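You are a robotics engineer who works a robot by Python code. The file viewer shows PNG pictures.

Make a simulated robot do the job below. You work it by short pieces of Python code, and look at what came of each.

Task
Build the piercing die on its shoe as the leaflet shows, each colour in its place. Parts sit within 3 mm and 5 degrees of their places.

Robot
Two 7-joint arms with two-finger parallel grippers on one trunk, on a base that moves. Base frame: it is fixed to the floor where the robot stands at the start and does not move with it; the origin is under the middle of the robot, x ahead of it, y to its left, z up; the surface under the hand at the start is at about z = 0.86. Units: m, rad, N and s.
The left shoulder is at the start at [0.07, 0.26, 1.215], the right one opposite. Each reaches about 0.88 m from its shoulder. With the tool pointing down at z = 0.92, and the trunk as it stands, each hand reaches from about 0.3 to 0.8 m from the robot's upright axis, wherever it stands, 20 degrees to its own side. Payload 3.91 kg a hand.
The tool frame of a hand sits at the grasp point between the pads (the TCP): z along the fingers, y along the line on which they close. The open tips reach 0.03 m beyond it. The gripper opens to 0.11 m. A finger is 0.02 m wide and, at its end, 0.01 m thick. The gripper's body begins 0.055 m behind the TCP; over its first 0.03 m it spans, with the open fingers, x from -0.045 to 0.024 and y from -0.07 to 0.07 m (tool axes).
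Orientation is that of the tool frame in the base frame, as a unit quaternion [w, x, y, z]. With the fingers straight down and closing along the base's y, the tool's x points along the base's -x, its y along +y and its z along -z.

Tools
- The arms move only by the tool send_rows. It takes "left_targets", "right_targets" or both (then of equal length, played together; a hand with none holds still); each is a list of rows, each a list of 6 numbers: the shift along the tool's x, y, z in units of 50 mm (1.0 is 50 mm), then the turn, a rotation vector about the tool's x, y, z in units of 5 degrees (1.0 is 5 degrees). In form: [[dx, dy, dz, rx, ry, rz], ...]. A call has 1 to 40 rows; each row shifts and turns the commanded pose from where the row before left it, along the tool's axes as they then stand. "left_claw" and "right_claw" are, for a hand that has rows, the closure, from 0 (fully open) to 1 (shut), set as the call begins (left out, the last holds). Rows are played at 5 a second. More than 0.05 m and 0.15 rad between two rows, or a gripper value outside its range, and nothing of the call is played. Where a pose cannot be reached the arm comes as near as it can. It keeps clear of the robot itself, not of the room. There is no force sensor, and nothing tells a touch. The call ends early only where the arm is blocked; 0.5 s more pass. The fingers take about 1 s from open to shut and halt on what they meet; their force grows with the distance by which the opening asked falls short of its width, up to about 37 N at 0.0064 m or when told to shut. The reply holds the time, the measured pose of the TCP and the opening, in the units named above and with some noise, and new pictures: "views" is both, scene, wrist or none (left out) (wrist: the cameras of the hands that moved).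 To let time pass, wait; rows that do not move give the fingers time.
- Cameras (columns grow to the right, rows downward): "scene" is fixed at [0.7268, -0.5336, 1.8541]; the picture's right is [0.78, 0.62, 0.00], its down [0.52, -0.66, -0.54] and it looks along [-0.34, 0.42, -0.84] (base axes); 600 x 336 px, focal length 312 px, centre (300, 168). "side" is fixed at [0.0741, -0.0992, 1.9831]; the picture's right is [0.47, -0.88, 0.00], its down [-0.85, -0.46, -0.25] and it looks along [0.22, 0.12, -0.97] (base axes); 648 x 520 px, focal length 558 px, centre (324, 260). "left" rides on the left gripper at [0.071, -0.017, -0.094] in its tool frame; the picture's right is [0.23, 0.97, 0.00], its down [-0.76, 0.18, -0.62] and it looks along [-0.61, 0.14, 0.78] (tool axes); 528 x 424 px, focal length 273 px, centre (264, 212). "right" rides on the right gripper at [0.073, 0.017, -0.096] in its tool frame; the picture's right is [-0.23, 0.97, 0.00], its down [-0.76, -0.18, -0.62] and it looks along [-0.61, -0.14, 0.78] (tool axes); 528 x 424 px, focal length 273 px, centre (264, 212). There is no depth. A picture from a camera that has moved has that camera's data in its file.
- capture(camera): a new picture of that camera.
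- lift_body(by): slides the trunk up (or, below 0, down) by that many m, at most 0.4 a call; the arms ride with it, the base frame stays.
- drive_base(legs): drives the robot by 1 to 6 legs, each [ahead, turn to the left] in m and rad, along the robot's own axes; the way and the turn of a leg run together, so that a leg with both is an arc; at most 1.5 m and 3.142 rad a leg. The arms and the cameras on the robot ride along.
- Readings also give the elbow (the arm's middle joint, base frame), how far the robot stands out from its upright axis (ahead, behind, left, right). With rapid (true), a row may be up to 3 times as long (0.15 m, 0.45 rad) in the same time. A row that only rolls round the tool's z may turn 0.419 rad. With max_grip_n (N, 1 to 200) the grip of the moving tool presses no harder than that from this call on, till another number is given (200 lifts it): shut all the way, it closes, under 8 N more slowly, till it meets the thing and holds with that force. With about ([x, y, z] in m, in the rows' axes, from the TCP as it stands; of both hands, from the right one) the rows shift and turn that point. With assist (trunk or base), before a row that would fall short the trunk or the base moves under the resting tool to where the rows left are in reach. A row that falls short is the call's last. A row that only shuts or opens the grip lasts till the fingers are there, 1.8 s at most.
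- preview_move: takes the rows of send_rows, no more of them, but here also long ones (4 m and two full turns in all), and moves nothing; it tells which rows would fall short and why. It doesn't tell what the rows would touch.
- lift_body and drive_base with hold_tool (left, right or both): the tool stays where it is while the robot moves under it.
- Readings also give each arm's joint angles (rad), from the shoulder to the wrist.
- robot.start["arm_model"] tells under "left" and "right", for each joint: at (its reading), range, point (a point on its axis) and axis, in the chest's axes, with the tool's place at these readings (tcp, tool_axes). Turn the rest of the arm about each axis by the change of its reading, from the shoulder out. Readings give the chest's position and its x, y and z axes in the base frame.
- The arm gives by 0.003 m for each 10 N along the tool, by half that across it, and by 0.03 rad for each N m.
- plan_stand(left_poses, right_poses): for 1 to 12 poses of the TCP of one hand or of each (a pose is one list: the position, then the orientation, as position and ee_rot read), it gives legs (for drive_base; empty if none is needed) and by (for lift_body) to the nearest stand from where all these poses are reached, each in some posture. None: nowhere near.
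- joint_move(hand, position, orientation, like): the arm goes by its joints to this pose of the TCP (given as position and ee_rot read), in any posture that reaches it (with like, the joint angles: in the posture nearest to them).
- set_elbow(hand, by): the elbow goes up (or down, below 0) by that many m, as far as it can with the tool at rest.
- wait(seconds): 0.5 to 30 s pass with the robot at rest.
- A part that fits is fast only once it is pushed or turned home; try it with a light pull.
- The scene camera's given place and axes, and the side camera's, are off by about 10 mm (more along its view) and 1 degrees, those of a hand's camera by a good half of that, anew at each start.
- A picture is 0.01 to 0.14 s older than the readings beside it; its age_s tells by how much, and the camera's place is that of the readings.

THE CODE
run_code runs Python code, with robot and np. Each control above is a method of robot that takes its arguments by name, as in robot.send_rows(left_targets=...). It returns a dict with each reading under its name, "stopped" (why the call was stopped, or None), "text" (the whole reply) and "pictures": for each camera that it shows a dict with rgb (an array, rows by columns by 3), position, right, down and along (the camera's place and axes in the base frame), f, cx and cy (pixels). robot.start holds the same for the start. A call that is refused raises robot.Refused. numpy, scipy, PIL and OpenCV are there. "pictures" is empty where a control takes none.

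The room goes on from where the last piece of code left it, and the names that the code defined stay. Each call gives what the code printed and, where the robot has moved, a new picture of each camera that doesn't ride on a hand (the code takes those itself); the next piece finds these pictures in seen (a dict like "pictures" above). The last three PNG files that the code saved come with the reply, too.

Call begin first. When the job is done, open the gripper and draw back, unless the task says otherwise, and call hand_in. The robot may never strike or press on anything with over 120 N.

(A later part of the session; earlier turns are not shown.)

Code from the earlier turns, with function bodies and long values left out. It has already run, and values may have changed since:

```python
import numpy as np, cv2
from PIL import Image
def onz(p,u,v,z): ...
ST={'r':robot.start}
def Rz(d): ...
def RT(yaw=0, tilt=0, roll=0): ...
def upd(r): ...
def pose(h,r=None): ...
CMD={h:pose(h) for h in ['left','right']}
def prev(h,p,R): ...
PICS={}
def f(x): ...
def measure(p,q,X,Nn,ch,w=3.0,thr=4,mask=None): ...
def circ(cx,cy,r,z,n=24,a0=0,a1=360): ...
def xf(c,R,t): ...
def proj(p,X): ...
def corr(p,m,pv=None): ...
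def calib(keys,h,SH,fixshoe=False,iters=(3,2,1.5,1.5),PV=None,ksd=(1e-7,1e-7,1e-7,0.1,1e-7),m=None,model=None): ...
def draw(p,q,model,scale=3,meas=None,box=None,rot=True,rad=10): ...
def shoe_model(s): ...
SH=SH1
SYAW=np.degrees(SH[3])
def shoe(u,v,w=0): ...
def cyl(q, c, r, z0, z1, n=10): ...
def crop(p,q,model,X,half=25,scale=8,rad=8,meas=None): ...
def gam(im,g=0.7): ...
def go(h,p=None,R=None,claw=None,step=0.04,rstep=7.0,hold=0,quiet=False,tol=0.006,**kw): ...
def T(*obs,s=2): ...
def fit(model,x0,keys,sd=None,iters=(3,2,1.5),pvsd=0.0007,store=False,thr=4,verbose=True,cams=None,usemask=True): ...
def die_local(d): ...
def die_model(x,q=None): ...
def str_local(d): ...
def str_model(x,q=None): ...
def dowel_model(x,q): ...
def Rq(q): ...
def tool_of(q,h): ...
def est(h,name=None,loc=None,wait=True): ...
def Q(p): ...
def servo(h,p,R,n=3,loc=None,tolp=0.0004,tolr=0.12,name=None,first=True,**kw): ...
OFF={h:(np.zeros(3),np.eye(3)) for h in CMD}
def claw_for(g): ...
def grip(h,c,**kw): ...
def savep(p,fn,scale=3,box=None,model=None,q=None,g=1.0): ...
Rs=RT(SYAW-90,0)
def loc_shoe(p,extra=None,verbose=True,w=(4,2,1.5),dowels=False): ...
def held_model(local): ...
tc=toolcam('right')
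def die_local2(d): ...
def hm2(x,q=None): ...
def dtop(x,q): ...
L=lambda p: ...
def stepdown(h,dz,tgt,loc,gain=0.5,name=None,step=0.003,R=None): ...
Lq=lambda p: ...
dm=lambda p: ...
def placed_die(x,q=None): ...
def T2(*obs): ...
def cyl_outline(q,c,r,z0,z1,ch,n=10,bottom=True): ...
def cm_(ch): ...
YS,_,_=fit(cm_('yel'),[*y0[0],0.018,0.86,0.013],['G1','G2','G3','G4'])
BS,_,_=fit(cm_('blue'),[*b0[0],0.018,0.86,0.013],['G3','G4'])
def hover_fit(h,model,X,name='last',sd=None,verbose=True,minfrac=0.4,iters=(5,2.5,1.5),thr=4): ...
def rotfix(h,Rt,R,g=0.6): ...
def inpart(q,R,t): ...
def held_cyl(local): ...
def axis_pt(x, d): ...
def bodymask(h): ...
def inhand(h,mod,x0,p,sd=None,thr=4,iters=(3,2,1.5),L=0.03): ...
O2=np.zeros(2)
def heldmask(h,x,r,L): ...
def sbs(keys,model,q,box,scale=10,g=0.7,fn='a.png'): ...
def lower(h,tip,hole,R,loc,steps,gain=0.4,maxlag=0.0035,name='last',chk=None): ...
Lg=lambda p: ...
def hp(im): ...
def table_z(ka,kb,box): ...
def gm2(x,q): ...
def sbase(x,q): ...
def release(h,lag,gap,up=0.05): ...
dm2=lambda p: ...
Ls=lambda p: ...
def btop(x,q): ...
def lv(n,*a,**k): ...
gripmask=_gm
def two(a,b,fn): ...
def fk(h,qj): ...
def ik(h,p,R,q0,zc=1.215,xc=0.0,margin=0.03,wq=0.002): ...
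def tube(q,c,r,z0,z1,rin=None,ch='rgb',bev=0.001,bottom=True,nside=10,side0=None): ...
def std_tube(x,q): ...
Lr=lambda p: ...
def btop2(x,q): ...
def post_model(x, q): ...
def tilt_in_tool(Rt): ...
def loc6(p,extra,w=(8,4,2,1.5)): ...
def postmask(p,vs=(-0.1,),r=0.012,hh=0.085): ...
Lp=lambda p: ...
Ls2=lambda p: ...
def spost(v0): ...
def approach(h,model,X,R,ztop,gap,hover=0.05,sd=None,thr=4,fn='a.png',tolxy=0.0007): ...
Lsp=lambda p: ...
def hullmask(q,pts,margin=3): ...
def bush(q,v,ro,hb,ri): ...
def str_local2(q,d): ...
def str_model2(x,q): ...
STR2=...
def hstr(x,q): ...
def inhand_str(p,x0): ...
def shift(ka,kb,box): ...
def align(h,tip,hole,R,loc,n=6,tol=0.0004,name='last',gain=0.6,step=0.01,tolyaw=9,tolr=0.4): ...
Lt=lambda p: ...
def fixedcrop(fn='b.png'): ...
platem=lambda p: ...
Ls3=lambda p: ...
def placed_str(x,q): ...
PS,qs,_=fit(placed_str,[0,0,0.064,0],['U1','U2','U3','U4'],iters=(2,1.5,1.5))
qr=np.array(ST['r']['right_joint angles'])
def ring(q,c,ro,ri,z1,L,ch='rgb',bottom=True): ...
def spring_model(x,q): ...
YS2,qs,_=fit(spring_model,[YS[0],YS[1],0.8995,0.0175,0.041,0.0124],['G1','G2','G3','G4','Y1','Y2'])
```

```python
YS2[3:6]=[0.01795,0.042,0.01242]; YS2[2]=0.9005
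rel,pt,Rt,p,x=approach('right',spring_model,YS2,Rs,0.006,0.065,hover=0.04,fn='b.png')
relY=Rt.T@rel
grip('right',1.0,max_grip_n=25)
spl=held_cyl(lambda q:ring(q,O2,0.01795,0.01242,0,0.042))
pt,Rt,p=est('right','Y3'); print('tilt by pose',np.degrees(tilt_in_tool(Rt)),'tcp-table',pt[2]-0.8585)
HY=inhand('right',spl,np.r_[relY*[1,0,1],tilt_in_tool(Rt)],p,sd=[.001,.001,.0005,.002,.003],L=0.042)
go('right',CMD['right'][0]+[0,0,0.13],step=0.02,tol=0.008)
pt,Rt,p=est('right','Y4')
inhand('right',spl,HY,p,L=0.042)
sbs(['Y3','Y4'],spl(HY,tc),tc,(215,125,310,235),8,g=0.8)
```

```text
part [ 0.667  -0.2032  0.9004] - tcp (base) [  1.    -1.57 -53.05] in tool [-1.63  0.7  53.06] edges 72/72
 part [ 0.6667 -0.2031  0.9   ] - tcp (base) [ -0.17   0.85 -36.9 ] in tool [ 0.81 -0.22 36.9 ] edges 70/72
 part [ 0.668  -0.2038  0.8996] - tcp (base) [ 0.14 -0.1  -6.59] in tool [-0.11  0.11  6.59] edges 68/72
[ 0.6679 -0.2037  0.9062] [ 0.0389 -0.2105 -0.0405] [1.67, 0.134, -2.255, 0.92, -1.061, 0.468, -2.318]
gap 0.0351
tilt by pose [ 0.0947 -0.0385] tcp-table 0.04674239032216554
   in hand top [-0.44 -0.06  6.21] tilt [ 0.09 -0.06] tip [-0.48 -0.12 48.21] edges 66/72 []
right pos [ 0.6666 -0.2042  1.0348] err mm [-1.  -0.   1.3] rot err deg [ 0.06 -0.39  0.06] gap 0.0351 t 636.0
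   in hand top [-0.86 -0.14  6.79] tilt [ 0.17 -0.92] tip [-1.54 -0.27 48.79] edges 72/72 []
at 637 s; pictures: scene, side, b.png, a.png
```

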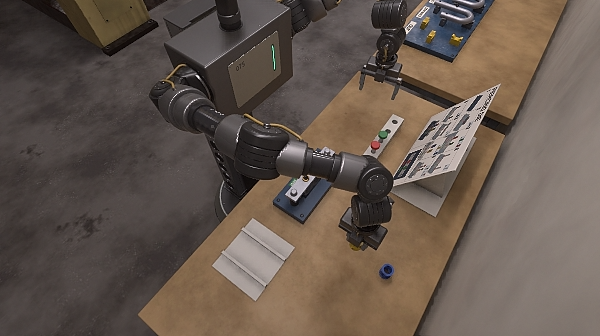

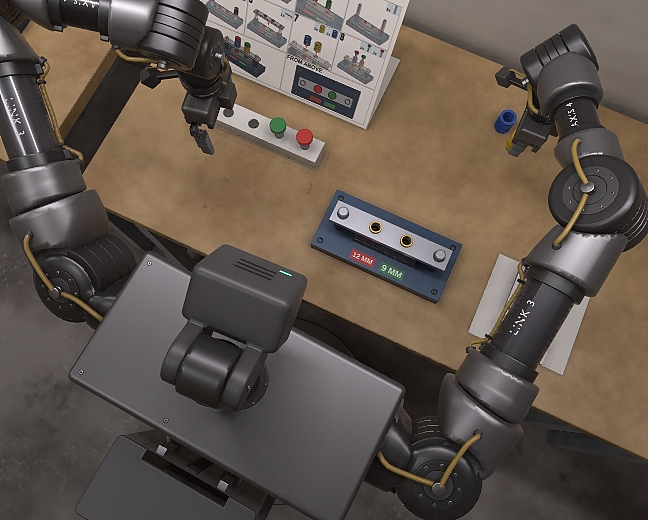

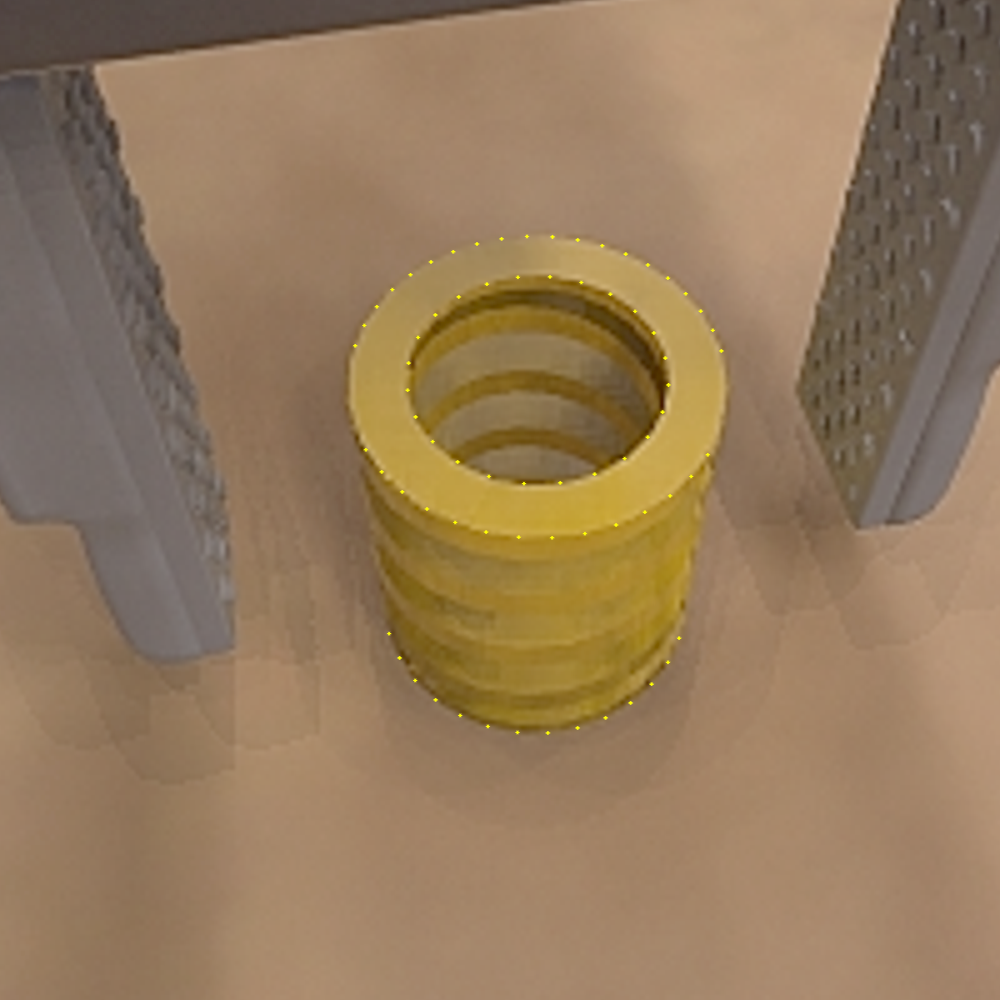

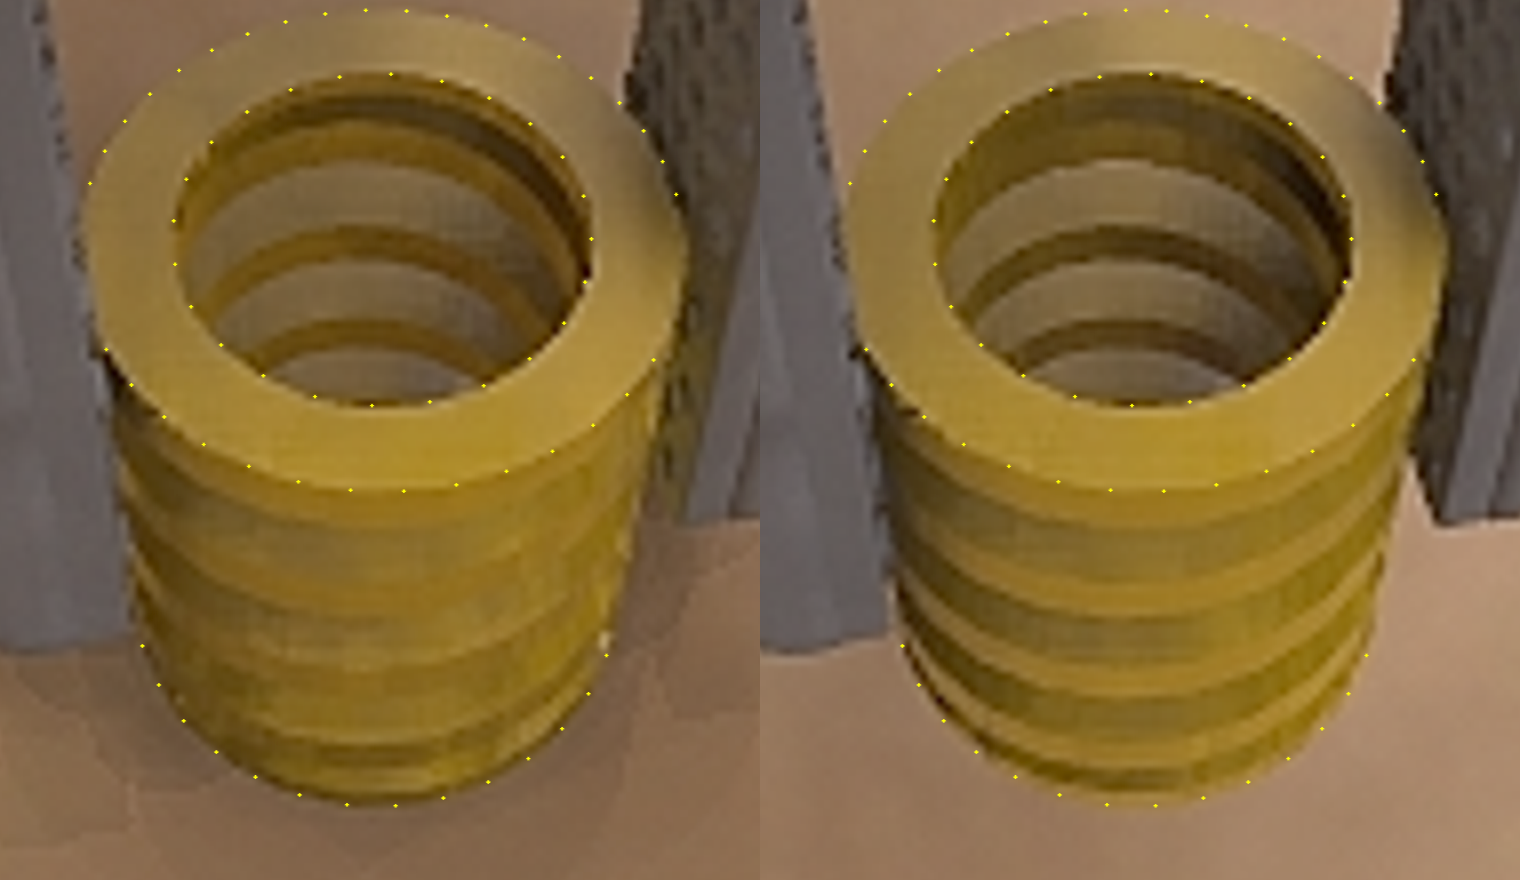

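```python
def loc_asm(p,extra,verbose=False,w=(3.5,2,1.5),bushes=(0,1)):
    q0=Q(p); gmk=gripmask(p)|extra; ms=gmk|platem(p)
    mp=gmk|hullmask(q0,[shoe(.012*np.cos(a),.1+.012*np.sin(a),z) for a in np.linspace(0,6.28,10) for z in(.064,.081)],1)|hullmask(q0,[shoe(.012*np.cos(a),-.1+.012*np.sin(a),z) for a in np.linspace(0,6.28,10) for z in(.064,.081)],1)
    pm_=placed_str(PS,q0); pm_=[pm_[0]]+sum([pm_[1+3*b:3+3*b] for b in bushes],[])
    mod=[(c,ch,ms) for c,ch in shoe_model(SH)[:3]]+[(c,ch,mp) for c,ch in pm_]; d=np.zeros(3)
    for ww in w:
        q=dict(q0); q['position']=q0['position']+d
        ME=[measure(p,q,c[:2],c[2],ch,ww,mask=mk) for c,ch,mk in mod]
        def res(d):
            q=dict(q0); q['position']=q0['position']+d
            return np.concatenate([((proj(q,c[0][i])-e)*n).sum(1) for (c,ch,mk),(i,e,n) in zip(mod,ME) if len(i)])
        for it in range(4):
            r=res(d); J=np.stack([(res(d+e)-r)/1e-6 for e in np.eye(3)*1e-6],1); wt=1/(1+(r/(0.2*ww))**2)/0.5**2
            H=J.T@(J*wt[:,None])+np.eye(3)/0.0007**2; d=d-np.linalg.solve(H,J.T@(r*wt)+d/0.0007**2)
    if verbose: print('  loc d',np.round(d*1000,2),'sd',np.round(np.sqrt(np.diag(np.linalg.inv(H)))*1000,2),'n',[len(m[0]) for m in ME],'mad %.2f'%(np.median(np.abs(r))*1.48))
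    return d
def bushpt(s,w): return shoe(PS[0],PS[1],PS[2]+w)+Rz(SYAW+np.degrees(PS[3]))@np.array([0,s*0.032,0])
HY[:3]=[-0.0002,0,0.0058]; tipY=axis_pt(HY,0.042)
ym=heldmask('right',HY,0.019,0.043)
go('right',bushpt(-1,0.085),Rs,step=0.03,tol=0.008)
pt,Rt,p=est('right','Y5',loc=lambda p:loc_asm(p,ym,True)); OFF['right']=(CMD['right'][0]-pt,CMD['right'][1]@Rt.T)
Ly=lambda p:loc_asm(p,ym)
btopG=bushpt(-1,0.008)
pt,Rt,p=align('right',tipY,btopG+[0,0,0.003],Rs,Ly,tol=0.0003,n=7)
loc_asm(p,ym,True)
savep(p,'a.png',5,box=(160,0,380,240),model=placed_str(PS,Q(p))+shoe_model(SH),g=0.8)
```

```text
right pos [ 0.4071 -0.1016  1.0388] err mm [-2.   1.6  0.6] rot err deg [ 0.   -0.16  0.13] gap 0.0351 t 639.0
  loc d [-0.41 -0.51  0.41] sd [0.05 0.07 0.2 ] n [39, 13, 16, 27, 14, 14, 0, 11] mad 0.26
 align err [-0.79  0.31 -0.81] deg [-0.04  0.11 -0.06]
 align err [-0.57  0.72 -0.24] deg [ 0.02  0.1  -0.11]
 align err [-0.29 -0.25 -0.41] deg [-0.06  0.16 -0.18]
 align err [-0.27 -0.24 -0.35] deg [-0.06  0.16 -0.18]
 align err [ 1.19 -0.34  0.07] deg [0.02 0.1  0.41]
 align err [-0.11  0.78 -0.19] deg [ 0.16 -0.09  0.09]
 align err [-0.2   0.76 -0.25] deg [ 0.16 -0.08  0.1 ]
 align err [ 0.18 -0.08 -0.83] deg [ 0.01 -0.09  0.13]
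  loc d [0.01 0.   0.1 ] sd [0.05 0.07 0.18] n [36, 12, 14, 23, 13, 13, 0, 0] mad 0.22
at 649 s; pictures: scene, side, a.png
```

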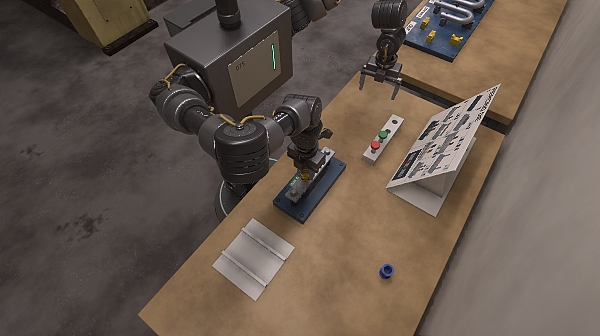

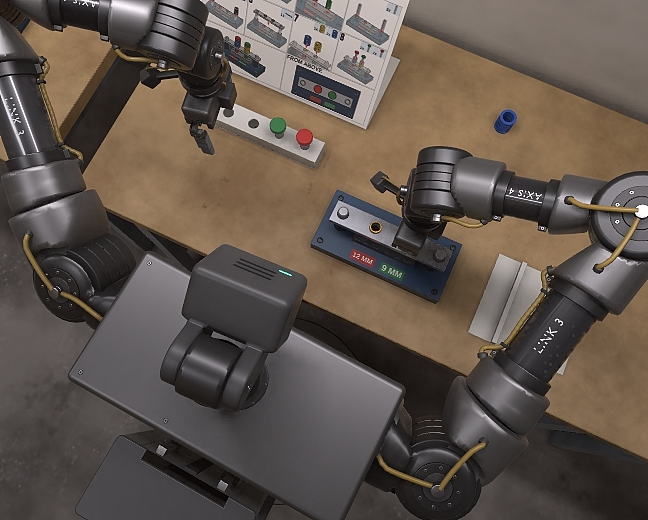

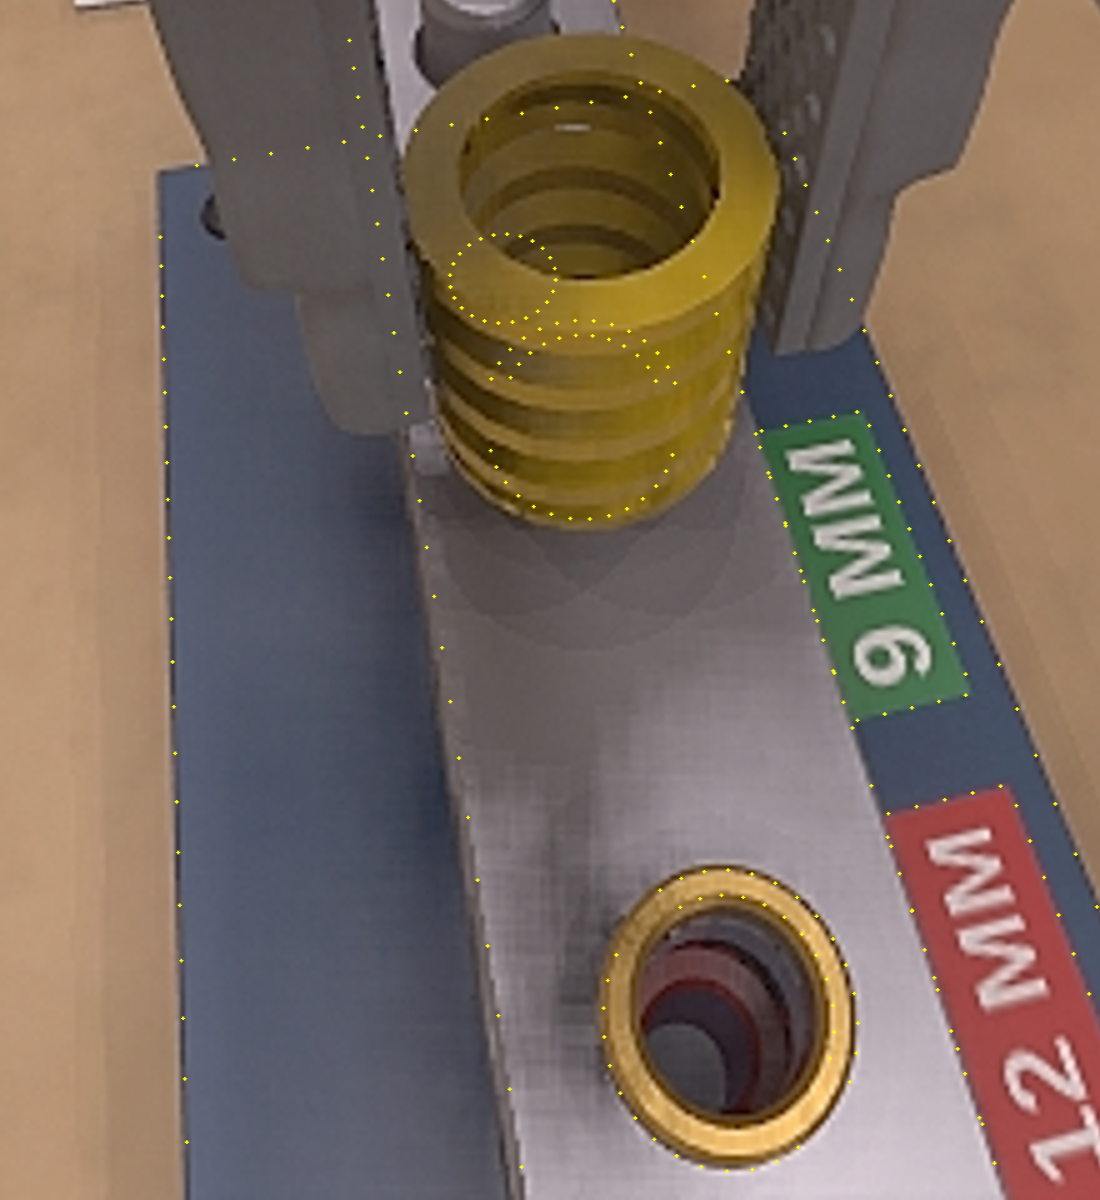

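```python
seatG=bushpt(-1,0)
pt,Rt,p=lower('right',tipY,seatG,Rs,Ly,[0.002,0.0015,0.0015,0.002,0.002,0.002,0.002,0.0015,0.0015,0.0015],gain=0.4,maxlag=0.003)
inhand('right',spl,HY,p,L=0.042)
savep(p,'a.png',5,box=(160,40,380,250),g=0.8)
```

```text
tip [ 0.55 -0.43  9.45] lag -0.4 cmd-true [1.6 0.1] rot [-0.17  0.12 -0.11] gap 0.0351
 tip [-0.55 -0.25  7.95] lag -0.4 cmd-true [2.4 0.1] rot [-0.07  0.14 -0.09] gap 0.0351
 tip [-0.42 -0.19  6.71] lag -0.1 cmd-true [2.5 0.1] rot [-0.15  0.09 -0.21] gap 0.0351
 tip [ 0.81 -0.55  5.53] lag 0.7 cmd-true [1.5 0.8] rot [0.19 0.01 0.15] gap 0.0351
 tip [0.29 0.48 4.31] lag 1.5 cmd-true [ 1.7 -0. ] rot [0.14 0.05 0.03] gap 0.0351
 tip [-0.49  0.32  1.5 ] lag 0.7 cmd-true [ 2.5 -0.1] rot [ 0.1  -0.1   0.11] gap 0.0351
 tip [ 0.32 -0.32 -0.47] lag 0.7 cmd-true [1.7 0.6] rot [0.2  0.11 0.12] gap 0.0351
 tip [-0.06  0.36 -0.8 ] lag 1.9 cmd-true [ 2.1 -0. ] rot [ 0.11 -0.07  0.14] gap 0.0351
 tip [-0.06  0.36 -0.81] lag 3.4 cmd-true [ 2.1 -0.1] rot [ 0.1  -0.1   0.15] gap 0.0351
 contact
   in hand top [-0.57 -0.11  6.49] tilt [ 0.25 -0.59] tip [-1.   -0.29 48.48] edges 67/72 []
at 658 s; pictures: scene, side, a.png
```

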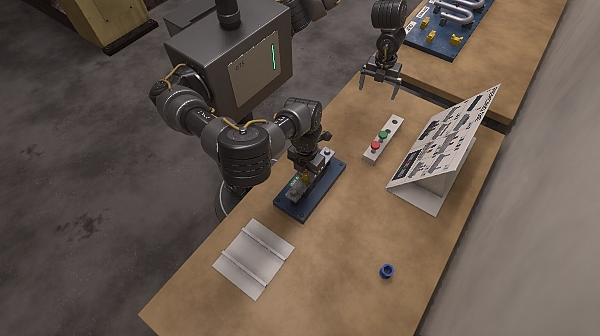

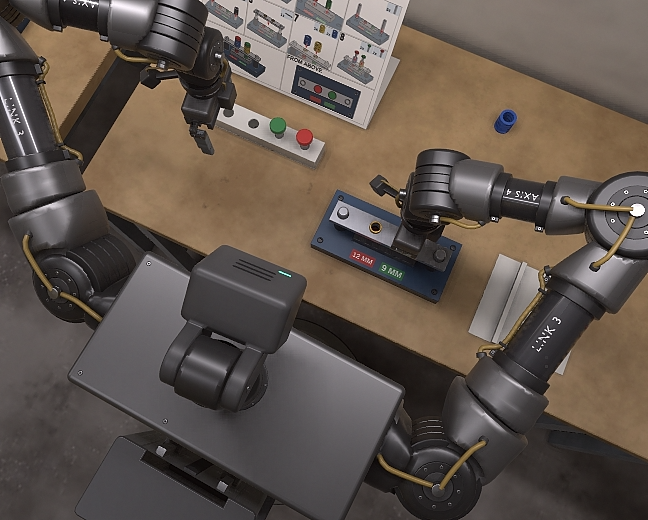

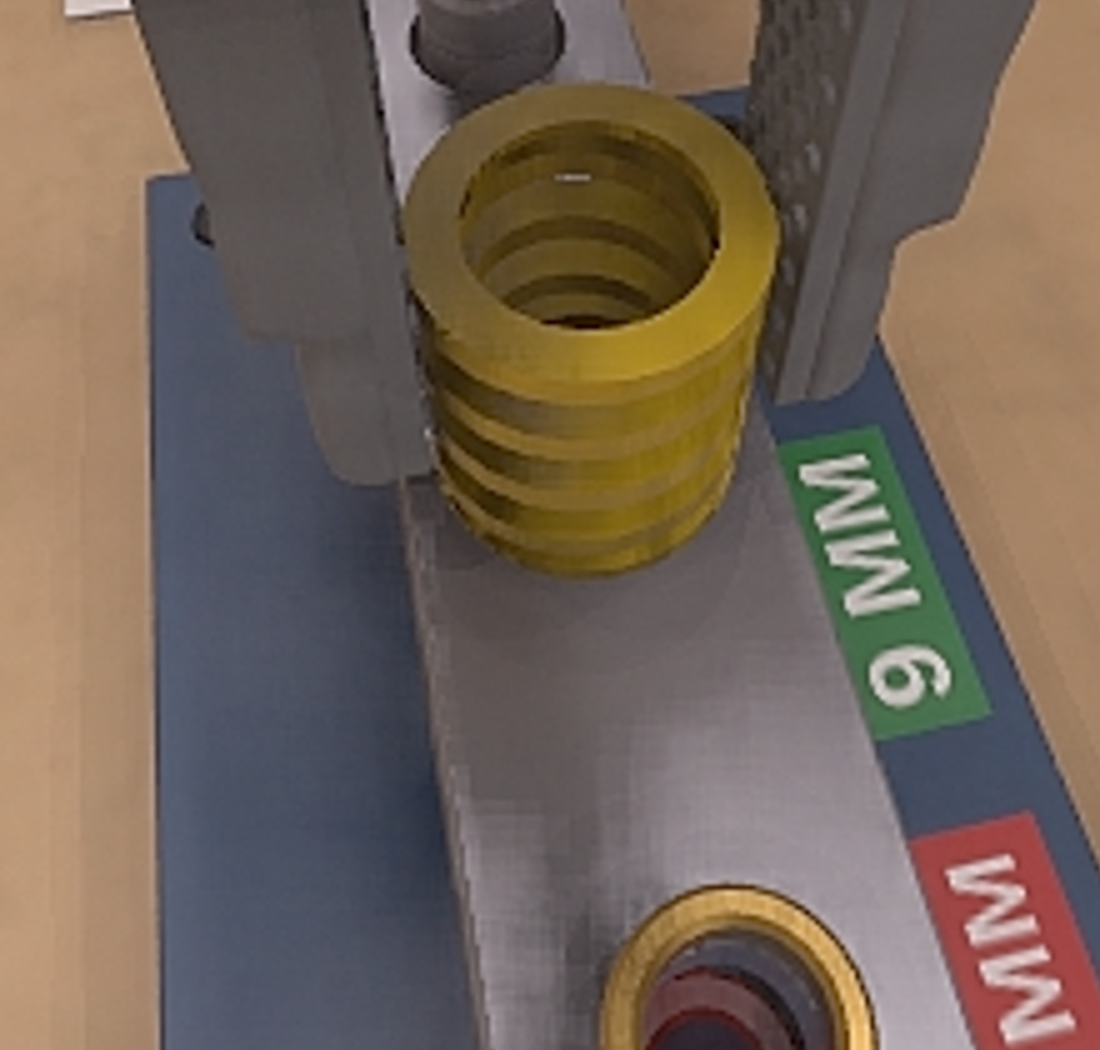

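```python
release('right',0.003,0.062,up=0.07)
go('right',[0.52,-0.38,1.04],RT(-109,0),step=0.04,tol=0.008)
r=upd(robot.drive_base(legs=[[0,0.385]])); print(r['robot x, y, heading'],r['stopped'])
upd(robot.wait(seconds=1))
for h in CMD: CMD[h]=pose(h)
print(CMD['right'][0])
prev('right',[BS[0],BS[1],0.97],Rs); prev('right',[BS[0],BS[1],0.9],Rs)
go('right',[0.72,-0.175,0.99],Rs,step=0.03,tol=0.008); est('right','B1')
savep(PICS['B1'],'a.png',2,box=(0,0,528,300),model=spring_model(np.r_[BS[:2],YS2[2:]],Q('B1')))
```

```text
gap 0.0619
right pos [ 0.4082 -0.1027  1.0704] err mm [-3.   0.1  3.5] rot err deg [ 0.04 -0.18  0.18] gap 0.0619 t 662.1
right pos [ 0.5196 -0.3776  1.0438] err mm [-0.4  2.4  3.8] rot err deg [ 0.07 -0.09  0.04] gap 0.0619 t 664.3
[0.0008, -0.0031, 0.379] None
[ 0.6211 -0.1615  1.0436]
every row is in reach
every row is in reach
right pos [ 0.7183 -0.1745  0.9911] err mm [-1.7  0.5  1.1] rot err deg [ 0.25 -0.07  0.05] gap 0.0619 t 668.7
at 669 s; pictures: scene, side, a.png
```

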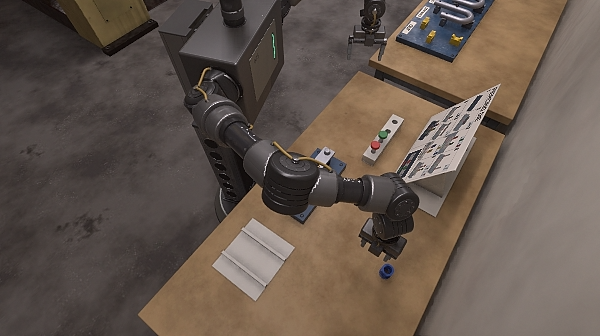

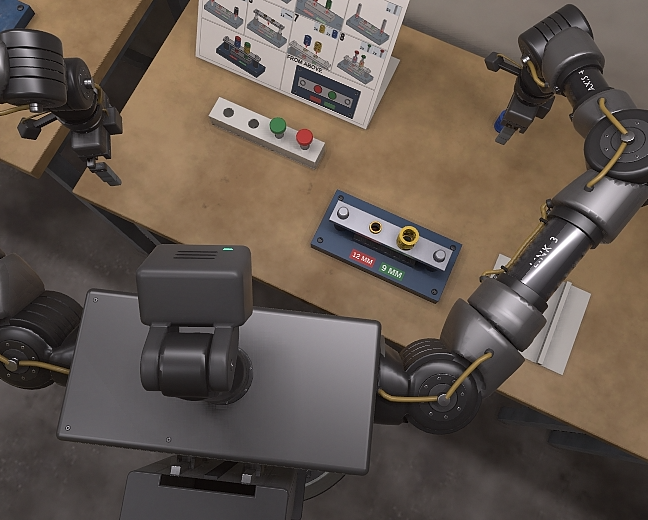

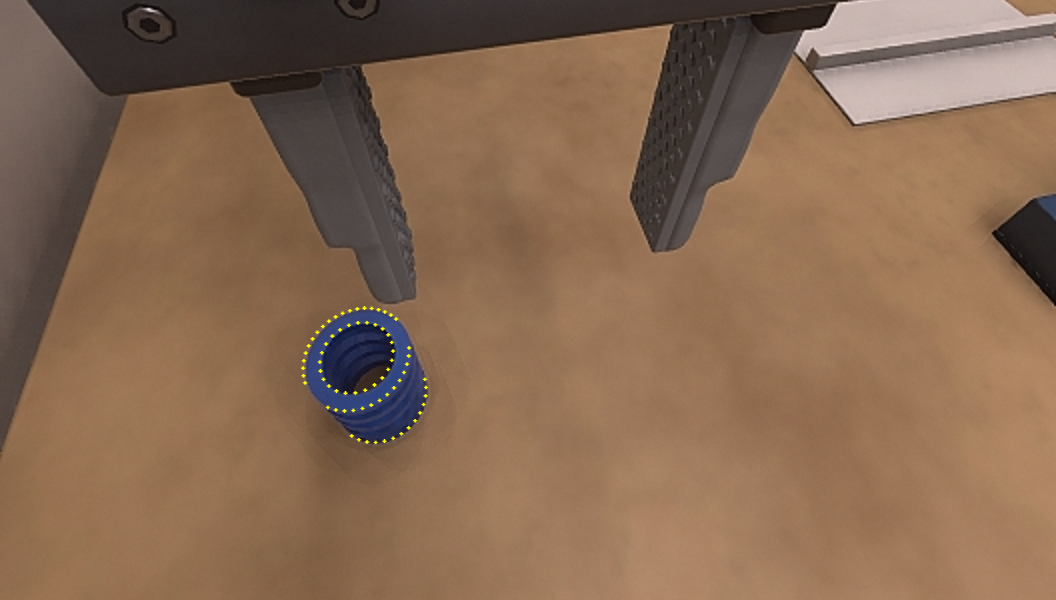

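```python
e1=onz(Q('B1'),528-125/2,300-97/2,0.8585); e2=onz(Q('B1'),528-2/2,300-450/2,0.8585); print('table back edge',e1,e2)
assert min(e1[0],e2[0])>0.89
BS2=np.r_[BS[:2],YS2[2:]]
go('right',[BS[0],BS[1],0.975],Rs,step=0.02,tol=0.008)
rel,pt,Rt,p,x=approach('right',spring_model,BS2,Rs,0.006,0.065,hover=0.04,fn='b.png',thr=3)
relB=Rt.T@rel
grip('right',1.0,max_grip_n=25)
pt,Rt,p=est('right','B2'); print('tilt by pose',np.degrees(tilt_in_tool(Rt)),'tcp-table',pt[2]-0.8585)
HB=inhand('right',spl,np.r_[relB*[1,0,1],tilt_in_tool(Rt)],p,sd=[.001,.001,.0005,.002,.003],L=0.042,thr=3)
go('right',CMD['right'][0]+[0,0,0.06],step=0.02,tol=0.008)
go('right',[0.64,-0.18,1.06],step=0.03,tol=0.008)
pt,Rt,p=est('right','B3')
inhand('right',spl,HB,p,L=0.042,thr=3)
sbs(['B2','B3'],spl(HB,tc),tc,(215,125,310,240),8,g=0.7)
```

```text
table back edge [ 0.9344 -0.3772  0.8585] [ 0.9216 -0.1765  0.8585]
right pos [ 0.7775 -0.1764  0.9741] err mm [-1.  -1.4 -0.9] rot err deg [ 0.08 -0.08  0.05] gap 0.0619 t 670.5
 part [ 0.7791 -0.1753  0.9005] - tcp (base) [  0.33   0.34 -50.11] in tool [ 0.26  0.21 50.11] edges 71/72
 part [ 0.7788 -0.1761  0.8997] - tcp (base) [ -0.28  -1.31 -38.54] in tool [-1.37 -0.41 38.53] edges 69/72
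 part [ 0.778  -0.1762  0.8997] - tcp (base) [ 1.03 -0.59 -5.7 ] in tool [-0.63  1.03  5.7 ] edges 71/72
 part [ 0.7785 -0.176   0.9   ] - tcp (base) [-0.39 -0.4  -6.53] in tool [-0.39 -0.41  6.53] edges 71/72
[ 0.7789 -0.1756  0.9065] [ 0.0999 -0.0291 -0.0236] [1.641, 0.45, -2.37, 0.716, -1.051, 0.602, -2.416]
gap 0.0351
tilt by pose [ 0.0025 -0.0966] tcp-table 0.04761901182756878
   in hand top [-1.02 -0.17  6.19] tilt [ 0.01 -0.13] tip [-1.11 -0.18 48.19] edges 72/72 []
right pos [ 0.7785 -0.1754  0.9655] err mm [-0.7  0.5  0.5] rot err deg [ 0.22  0.06 -0.  ] gap 0.0351 t 680.0
right pos [ 0.6403 -0.1815  1.0601] err mm [ 0.3 -1.5  0.1] rot err deg [ 0.14  0.14 -0.  ] gap 0.0351 t 681.8
   in hand top [-0.94 -0.13  6.19] tilt [ 0.06 -0.25] tip [-1.12 -0.17 48.19] edges 71/72 []
at 682 s; pictures: scene, side, b.png, a.png
```

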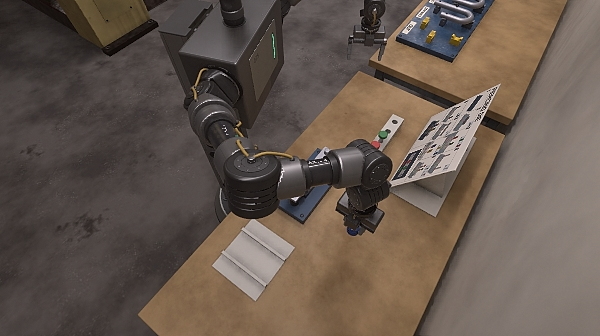

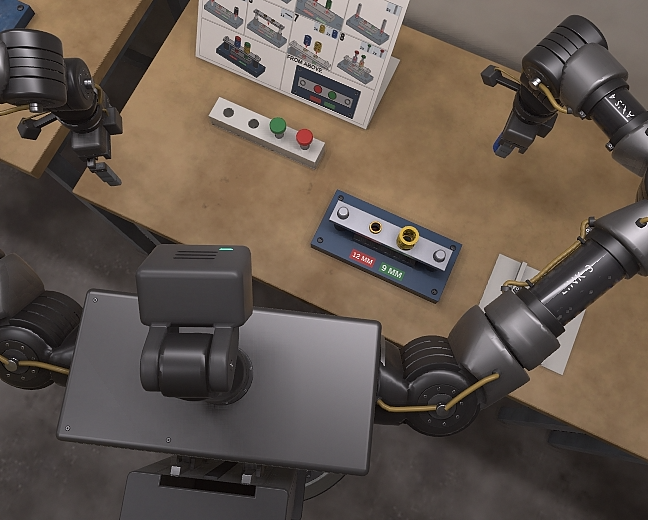

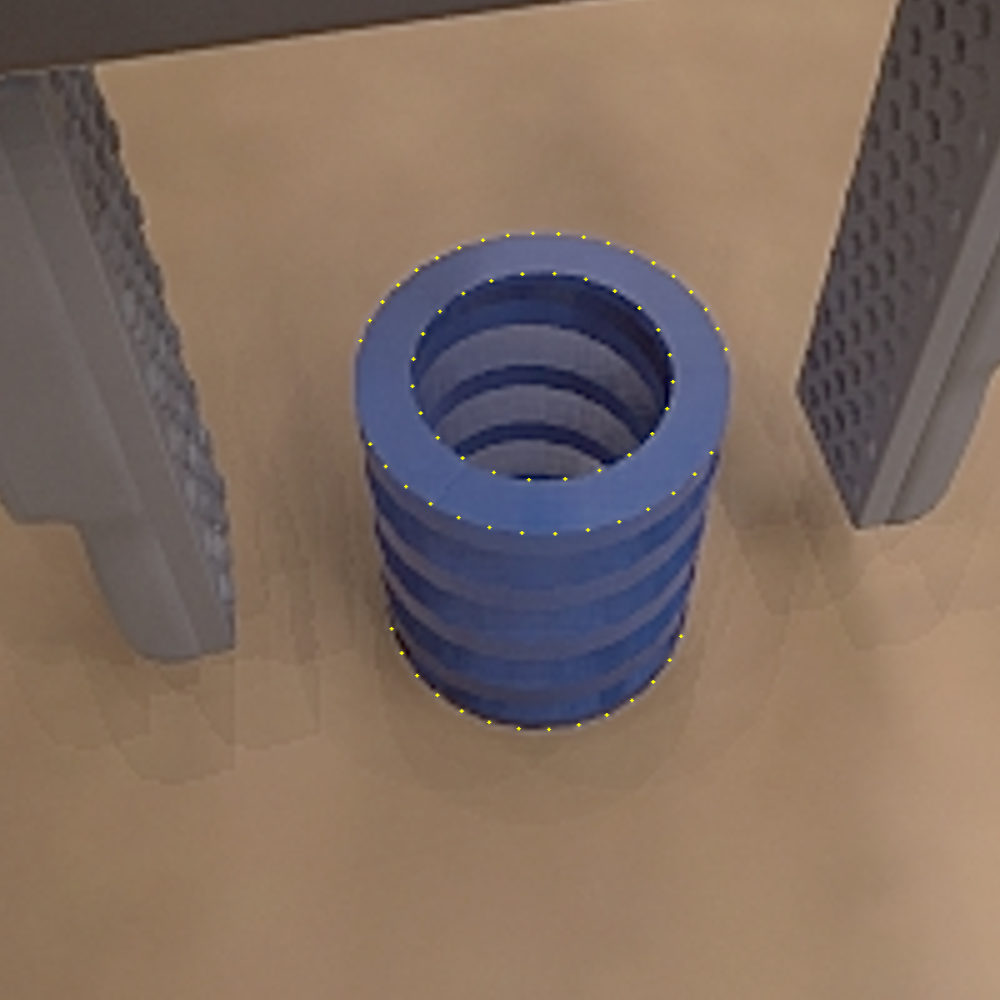

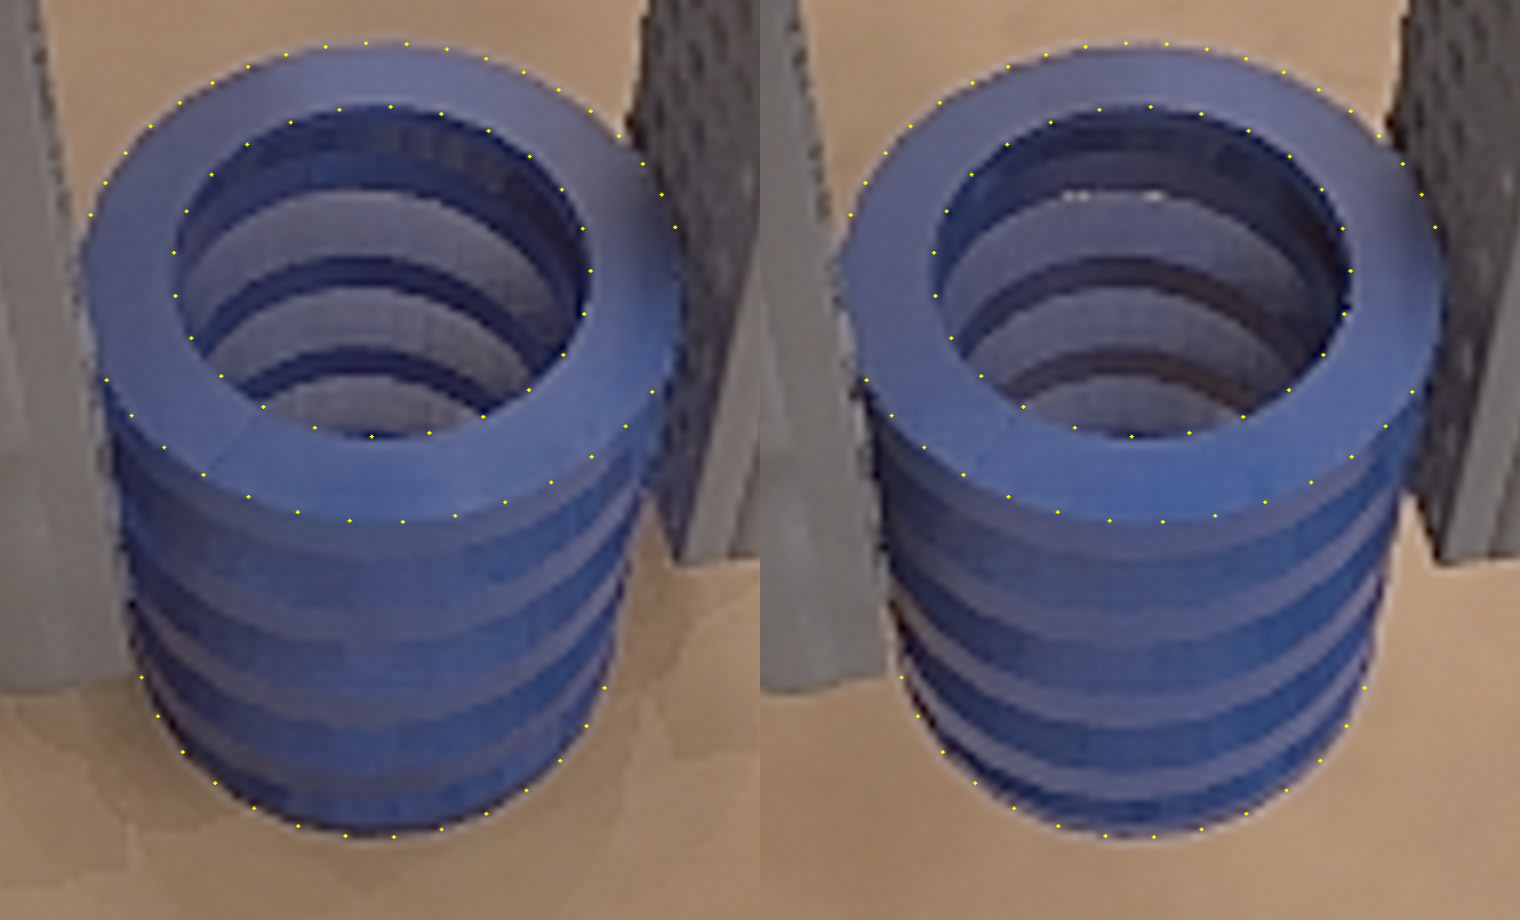

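```python
r=upd(robot.drive_base(legs=[[0,-0.38]])); print(r['robot x, y, heading'],r['stopped'])
upd(robot.wait(seconds=1))
for h in CMD: CMD[h]=pose(h)
print(CMD['right'][0],CMD['left'][0])
HB[:3]=[-0.00045,0,0.0052]; tipB=axis_pt(HB,0.042)
go('right',[0.52,-0.04,1.08],Rs,step=0.03,tol=0.008)
go('right',bushpt(1,0.125),Rs,step=0.03,tol=0.008)
go('right',bushpt(1,0.075),Rs,step=0.02,tol=0.008)
def springmask(p,s,top=0.043): 
    c=bushpt(s,0); return hullmask(Q(p),[c+[.019*np.cos(a),.019*np.sin(a),z] for a in np.linspace(0,6.28,14) for z in(0,top)],1)
Lb=lambda p,v=False:loc_asm(p,ym|springmask(p,-1),v)
pt,Rt,p=est('right','B4',loc=lambda p:Lb(p,True)); OFF['right']=(CMD['right'][0]-pt,CMD['right'][1]@Rt.T)
savep(p,'b.png',5,box=(160,0,380,240),model=placed_str(PS,Q(p))+shoe_model(SH),g=0.8)
pt,Rt,p=align('right',tipB,bushpt(1,0.008+0.003),Rs,Lb,tol=0.0003,n=7)
Lb(p,True)
savep(p,'a.png',5,box=(160,0,380,240),model=placed_str(PS,Q(p))+shoe_model(SH),g=0.8)
```

```text
[-0.0009, -0.0009, -0.012] None
[ 0.5255 -0.409   1.06  ] [0.4239 0.2958 1.0752]
right pos [ 0.5184 -0.0392  1.0803] err mm [-1.6  0.8  0.3] rot err deg [-0.17  0.16 -0.04] gap 0.0351 t 688.2
right pos [ 0.4042 -0.04    1.0792] err mm [-1.4 -0.7  1. ] rot err deg [-0.17  0.16 -0.04] gap 0.0351 t 689.4
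right pos [ 0.4033 -0.0382  1.0279] err mm [-2.3  1.1 -0.3] rot err deg [-0.17  0.16 -0.04] gap 0.0351 t 690.5
  loc d [-0.56 -0.53  0.48] sd [0.06 0.15 0.22] n [41, 14, 2, 22, 0, 7, 0, 0] mad 0.21
 align err [ 0.2  -0.43 -0.75] deg [-0.14  0.15 -0.05]
 align err [ 0.22 -0.28  0.27] deg [-0.17  0.15 -0.1 ]
 align err [-0.71  0.37  0.01] deg [ 0.12 -0.   -0.03]
 align err [ 0.49  0.23 -0.66] deg [ 0.11  0.04 -0.02]
 align err [-0.61  0.7   0.26] deg [ 0.2   0.07 -0.04]
 align err [-0.78  0.56  0.58] deg [ 0.2   0.07 -0.04]
 align err [-0.04  0.04  0.28] deg [ 0.11  0.02 -0.16]
  loc d [ 0.   -0.11 -0.04] sd [0.05 0.21 0.19] n [38, 14, 0, 20, 0, 0, 0, 0] mad 0.18
at 699 s; pictures: scene, side, b.png, a.png
```

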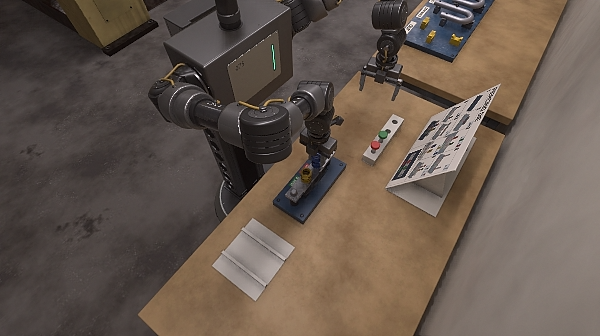

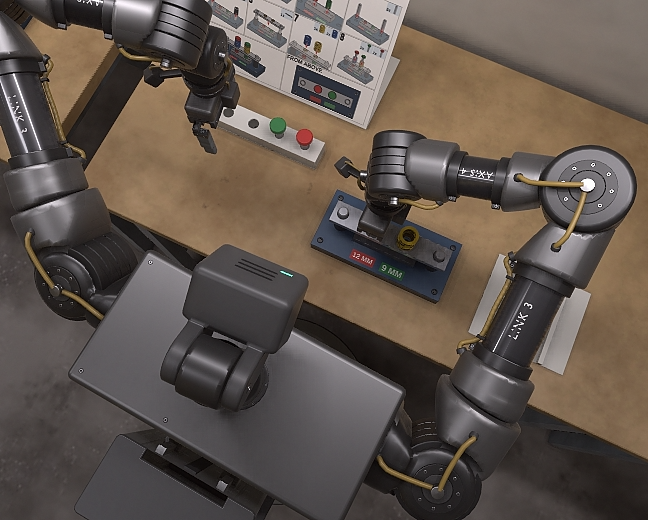

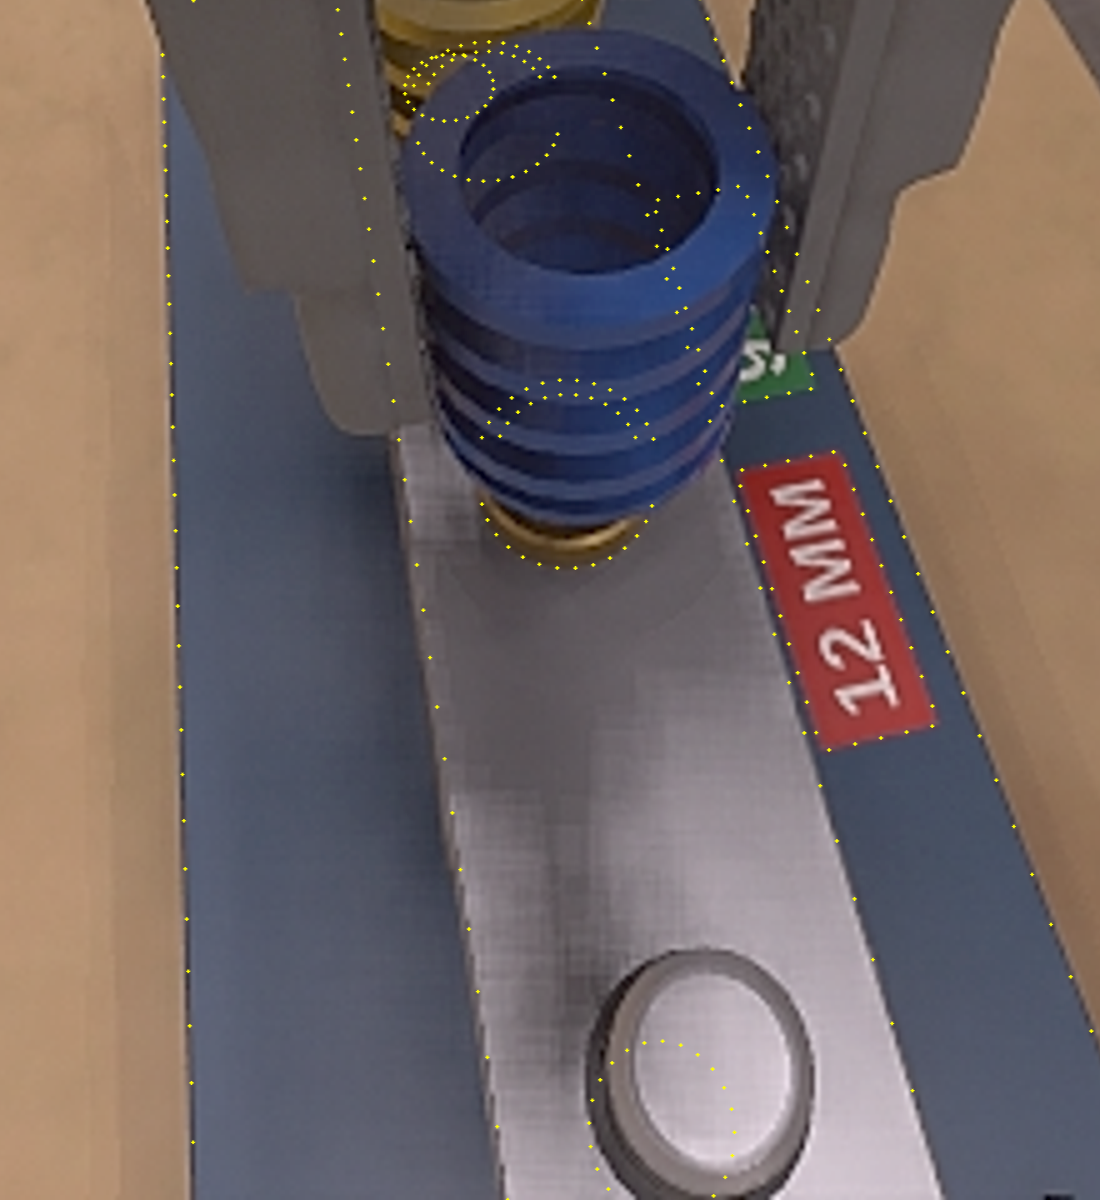

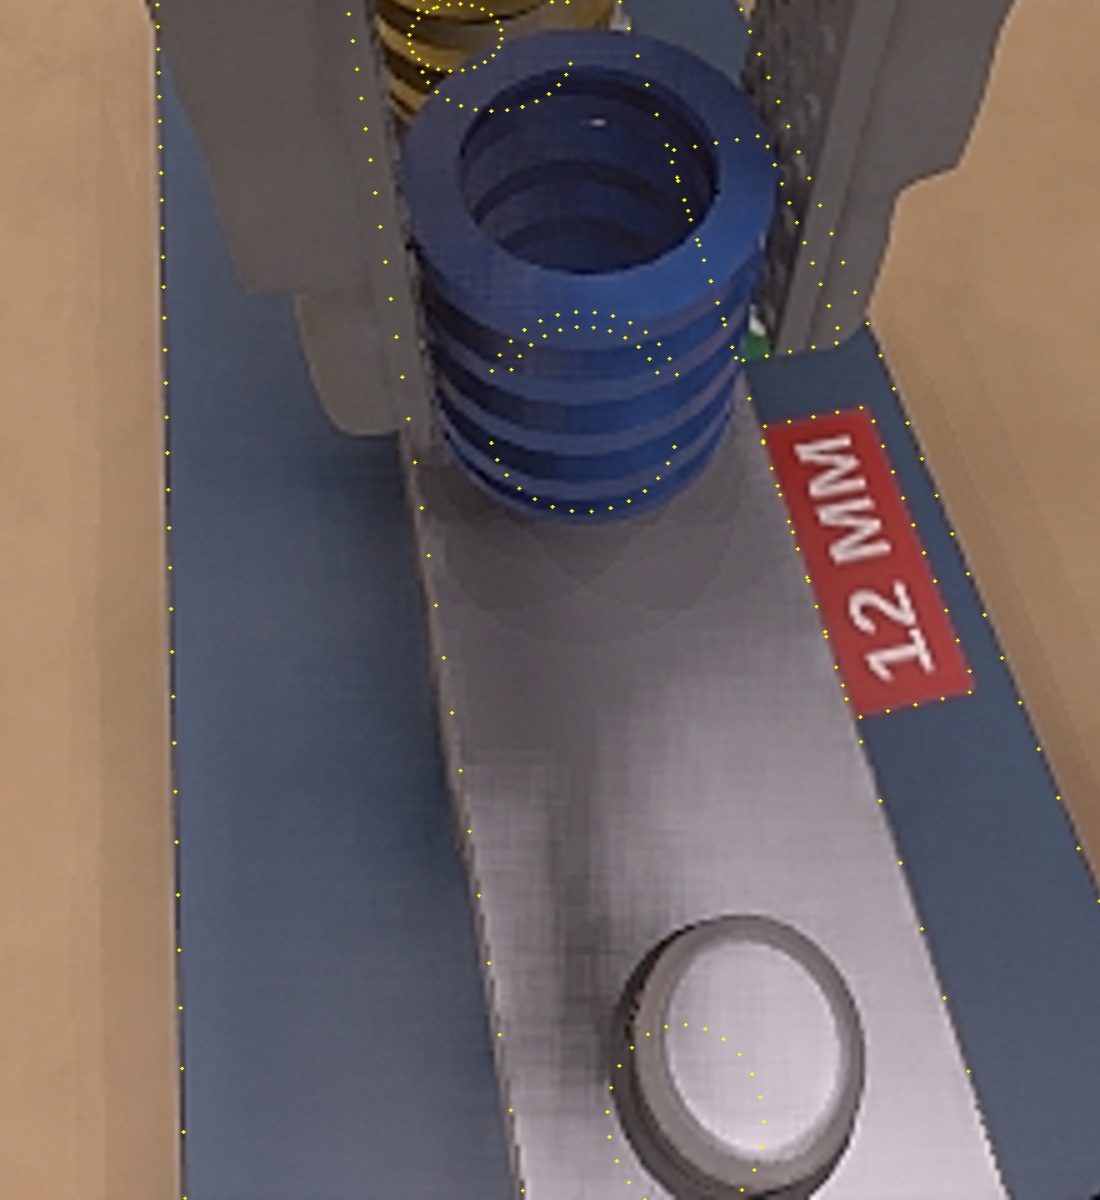

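```python
seatR=bushpt(1,0)
pt,Rt,p=lower('right',tipB,seatR,Rs,Lb,[0.0015,0.0015,0.0015,0.002,0.002,0.002,0.0015,0.0015,0.0015,0.0015],gain=0.4,maxlag=0.003)
inhand('right',spl,HB,p,L=0.042,thr=3)
savep(p,'a.png',5,box=(160,40,380,250),g=0.8)
if abs((pt+Rt@tipB-seatR)[2])<0.0015:
    release('right',0.003,0.062,up=0.07)
```

```text
tip [ 0.06 -1.49  9.09] lag -0.1 cmd-true [1.2 1.5] rot [-0.03 -0.09  0.01] gap 0.0351
 tip [ 0.01 -0.37  7.4 ] lag -0.3 cmd-true [1.1 0.9] rot [-0.11 -0.01  0.1 ] gap 0.0351
 tip [ 0.2  -0.23  5.98] lag -0.2 cmd-true [1.  0.8] rot [-0.14 -0.05  0.12] gap 0.0351
 tip [-0.6  -0.46  3.95] lag -0.3 cmd-true [1.5 1.4] rot [ 0.22  0.24 -0.41] gap 0.0351
 tip [-0.63  0.29  2.8 ] lag 0.6 cmd-true [1.9 0.7] rot [0.01 0.03 0.02] gap 0.0351
 tip [-0.35  0.49  0.43] lag 0.2 cmd-true [1.8 0.5] rot [0.07 0.11 0.08] gap 0.0351
 tip [-0.66  0.12 -0.31] lag 1.0 cmd-true [2.2 0.7] rot [0.1  0.06 0.03] gap 0.0351
 tip [-0.64  0.04 -0.3 ] lag 2.5 cmd-true [2.5 0.7] rot [0.09 0.05 0.04] gap 0.0351
 tip [-0.63  0.11 -0.33] lag 4.0 cmd-true [2.7 0.7] rot [ 0.12 -0.    0.06] gap 0.0351
 contact
   in hand top [-0.76 -0.05  5.94] tilt [ 0.09 -0.31] tip [-0.98 -0.11 47.94] edges 69/72 []
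gap 0.0623
right pos [ 0.4051 -0.0359  1.0686] err mm [-2.6  2.1 -0.9] rot err deg [-0.17  0.28  0.23] gap 0.0623 t 712.3
at 712 s; pictures: scene, side, a.png
```

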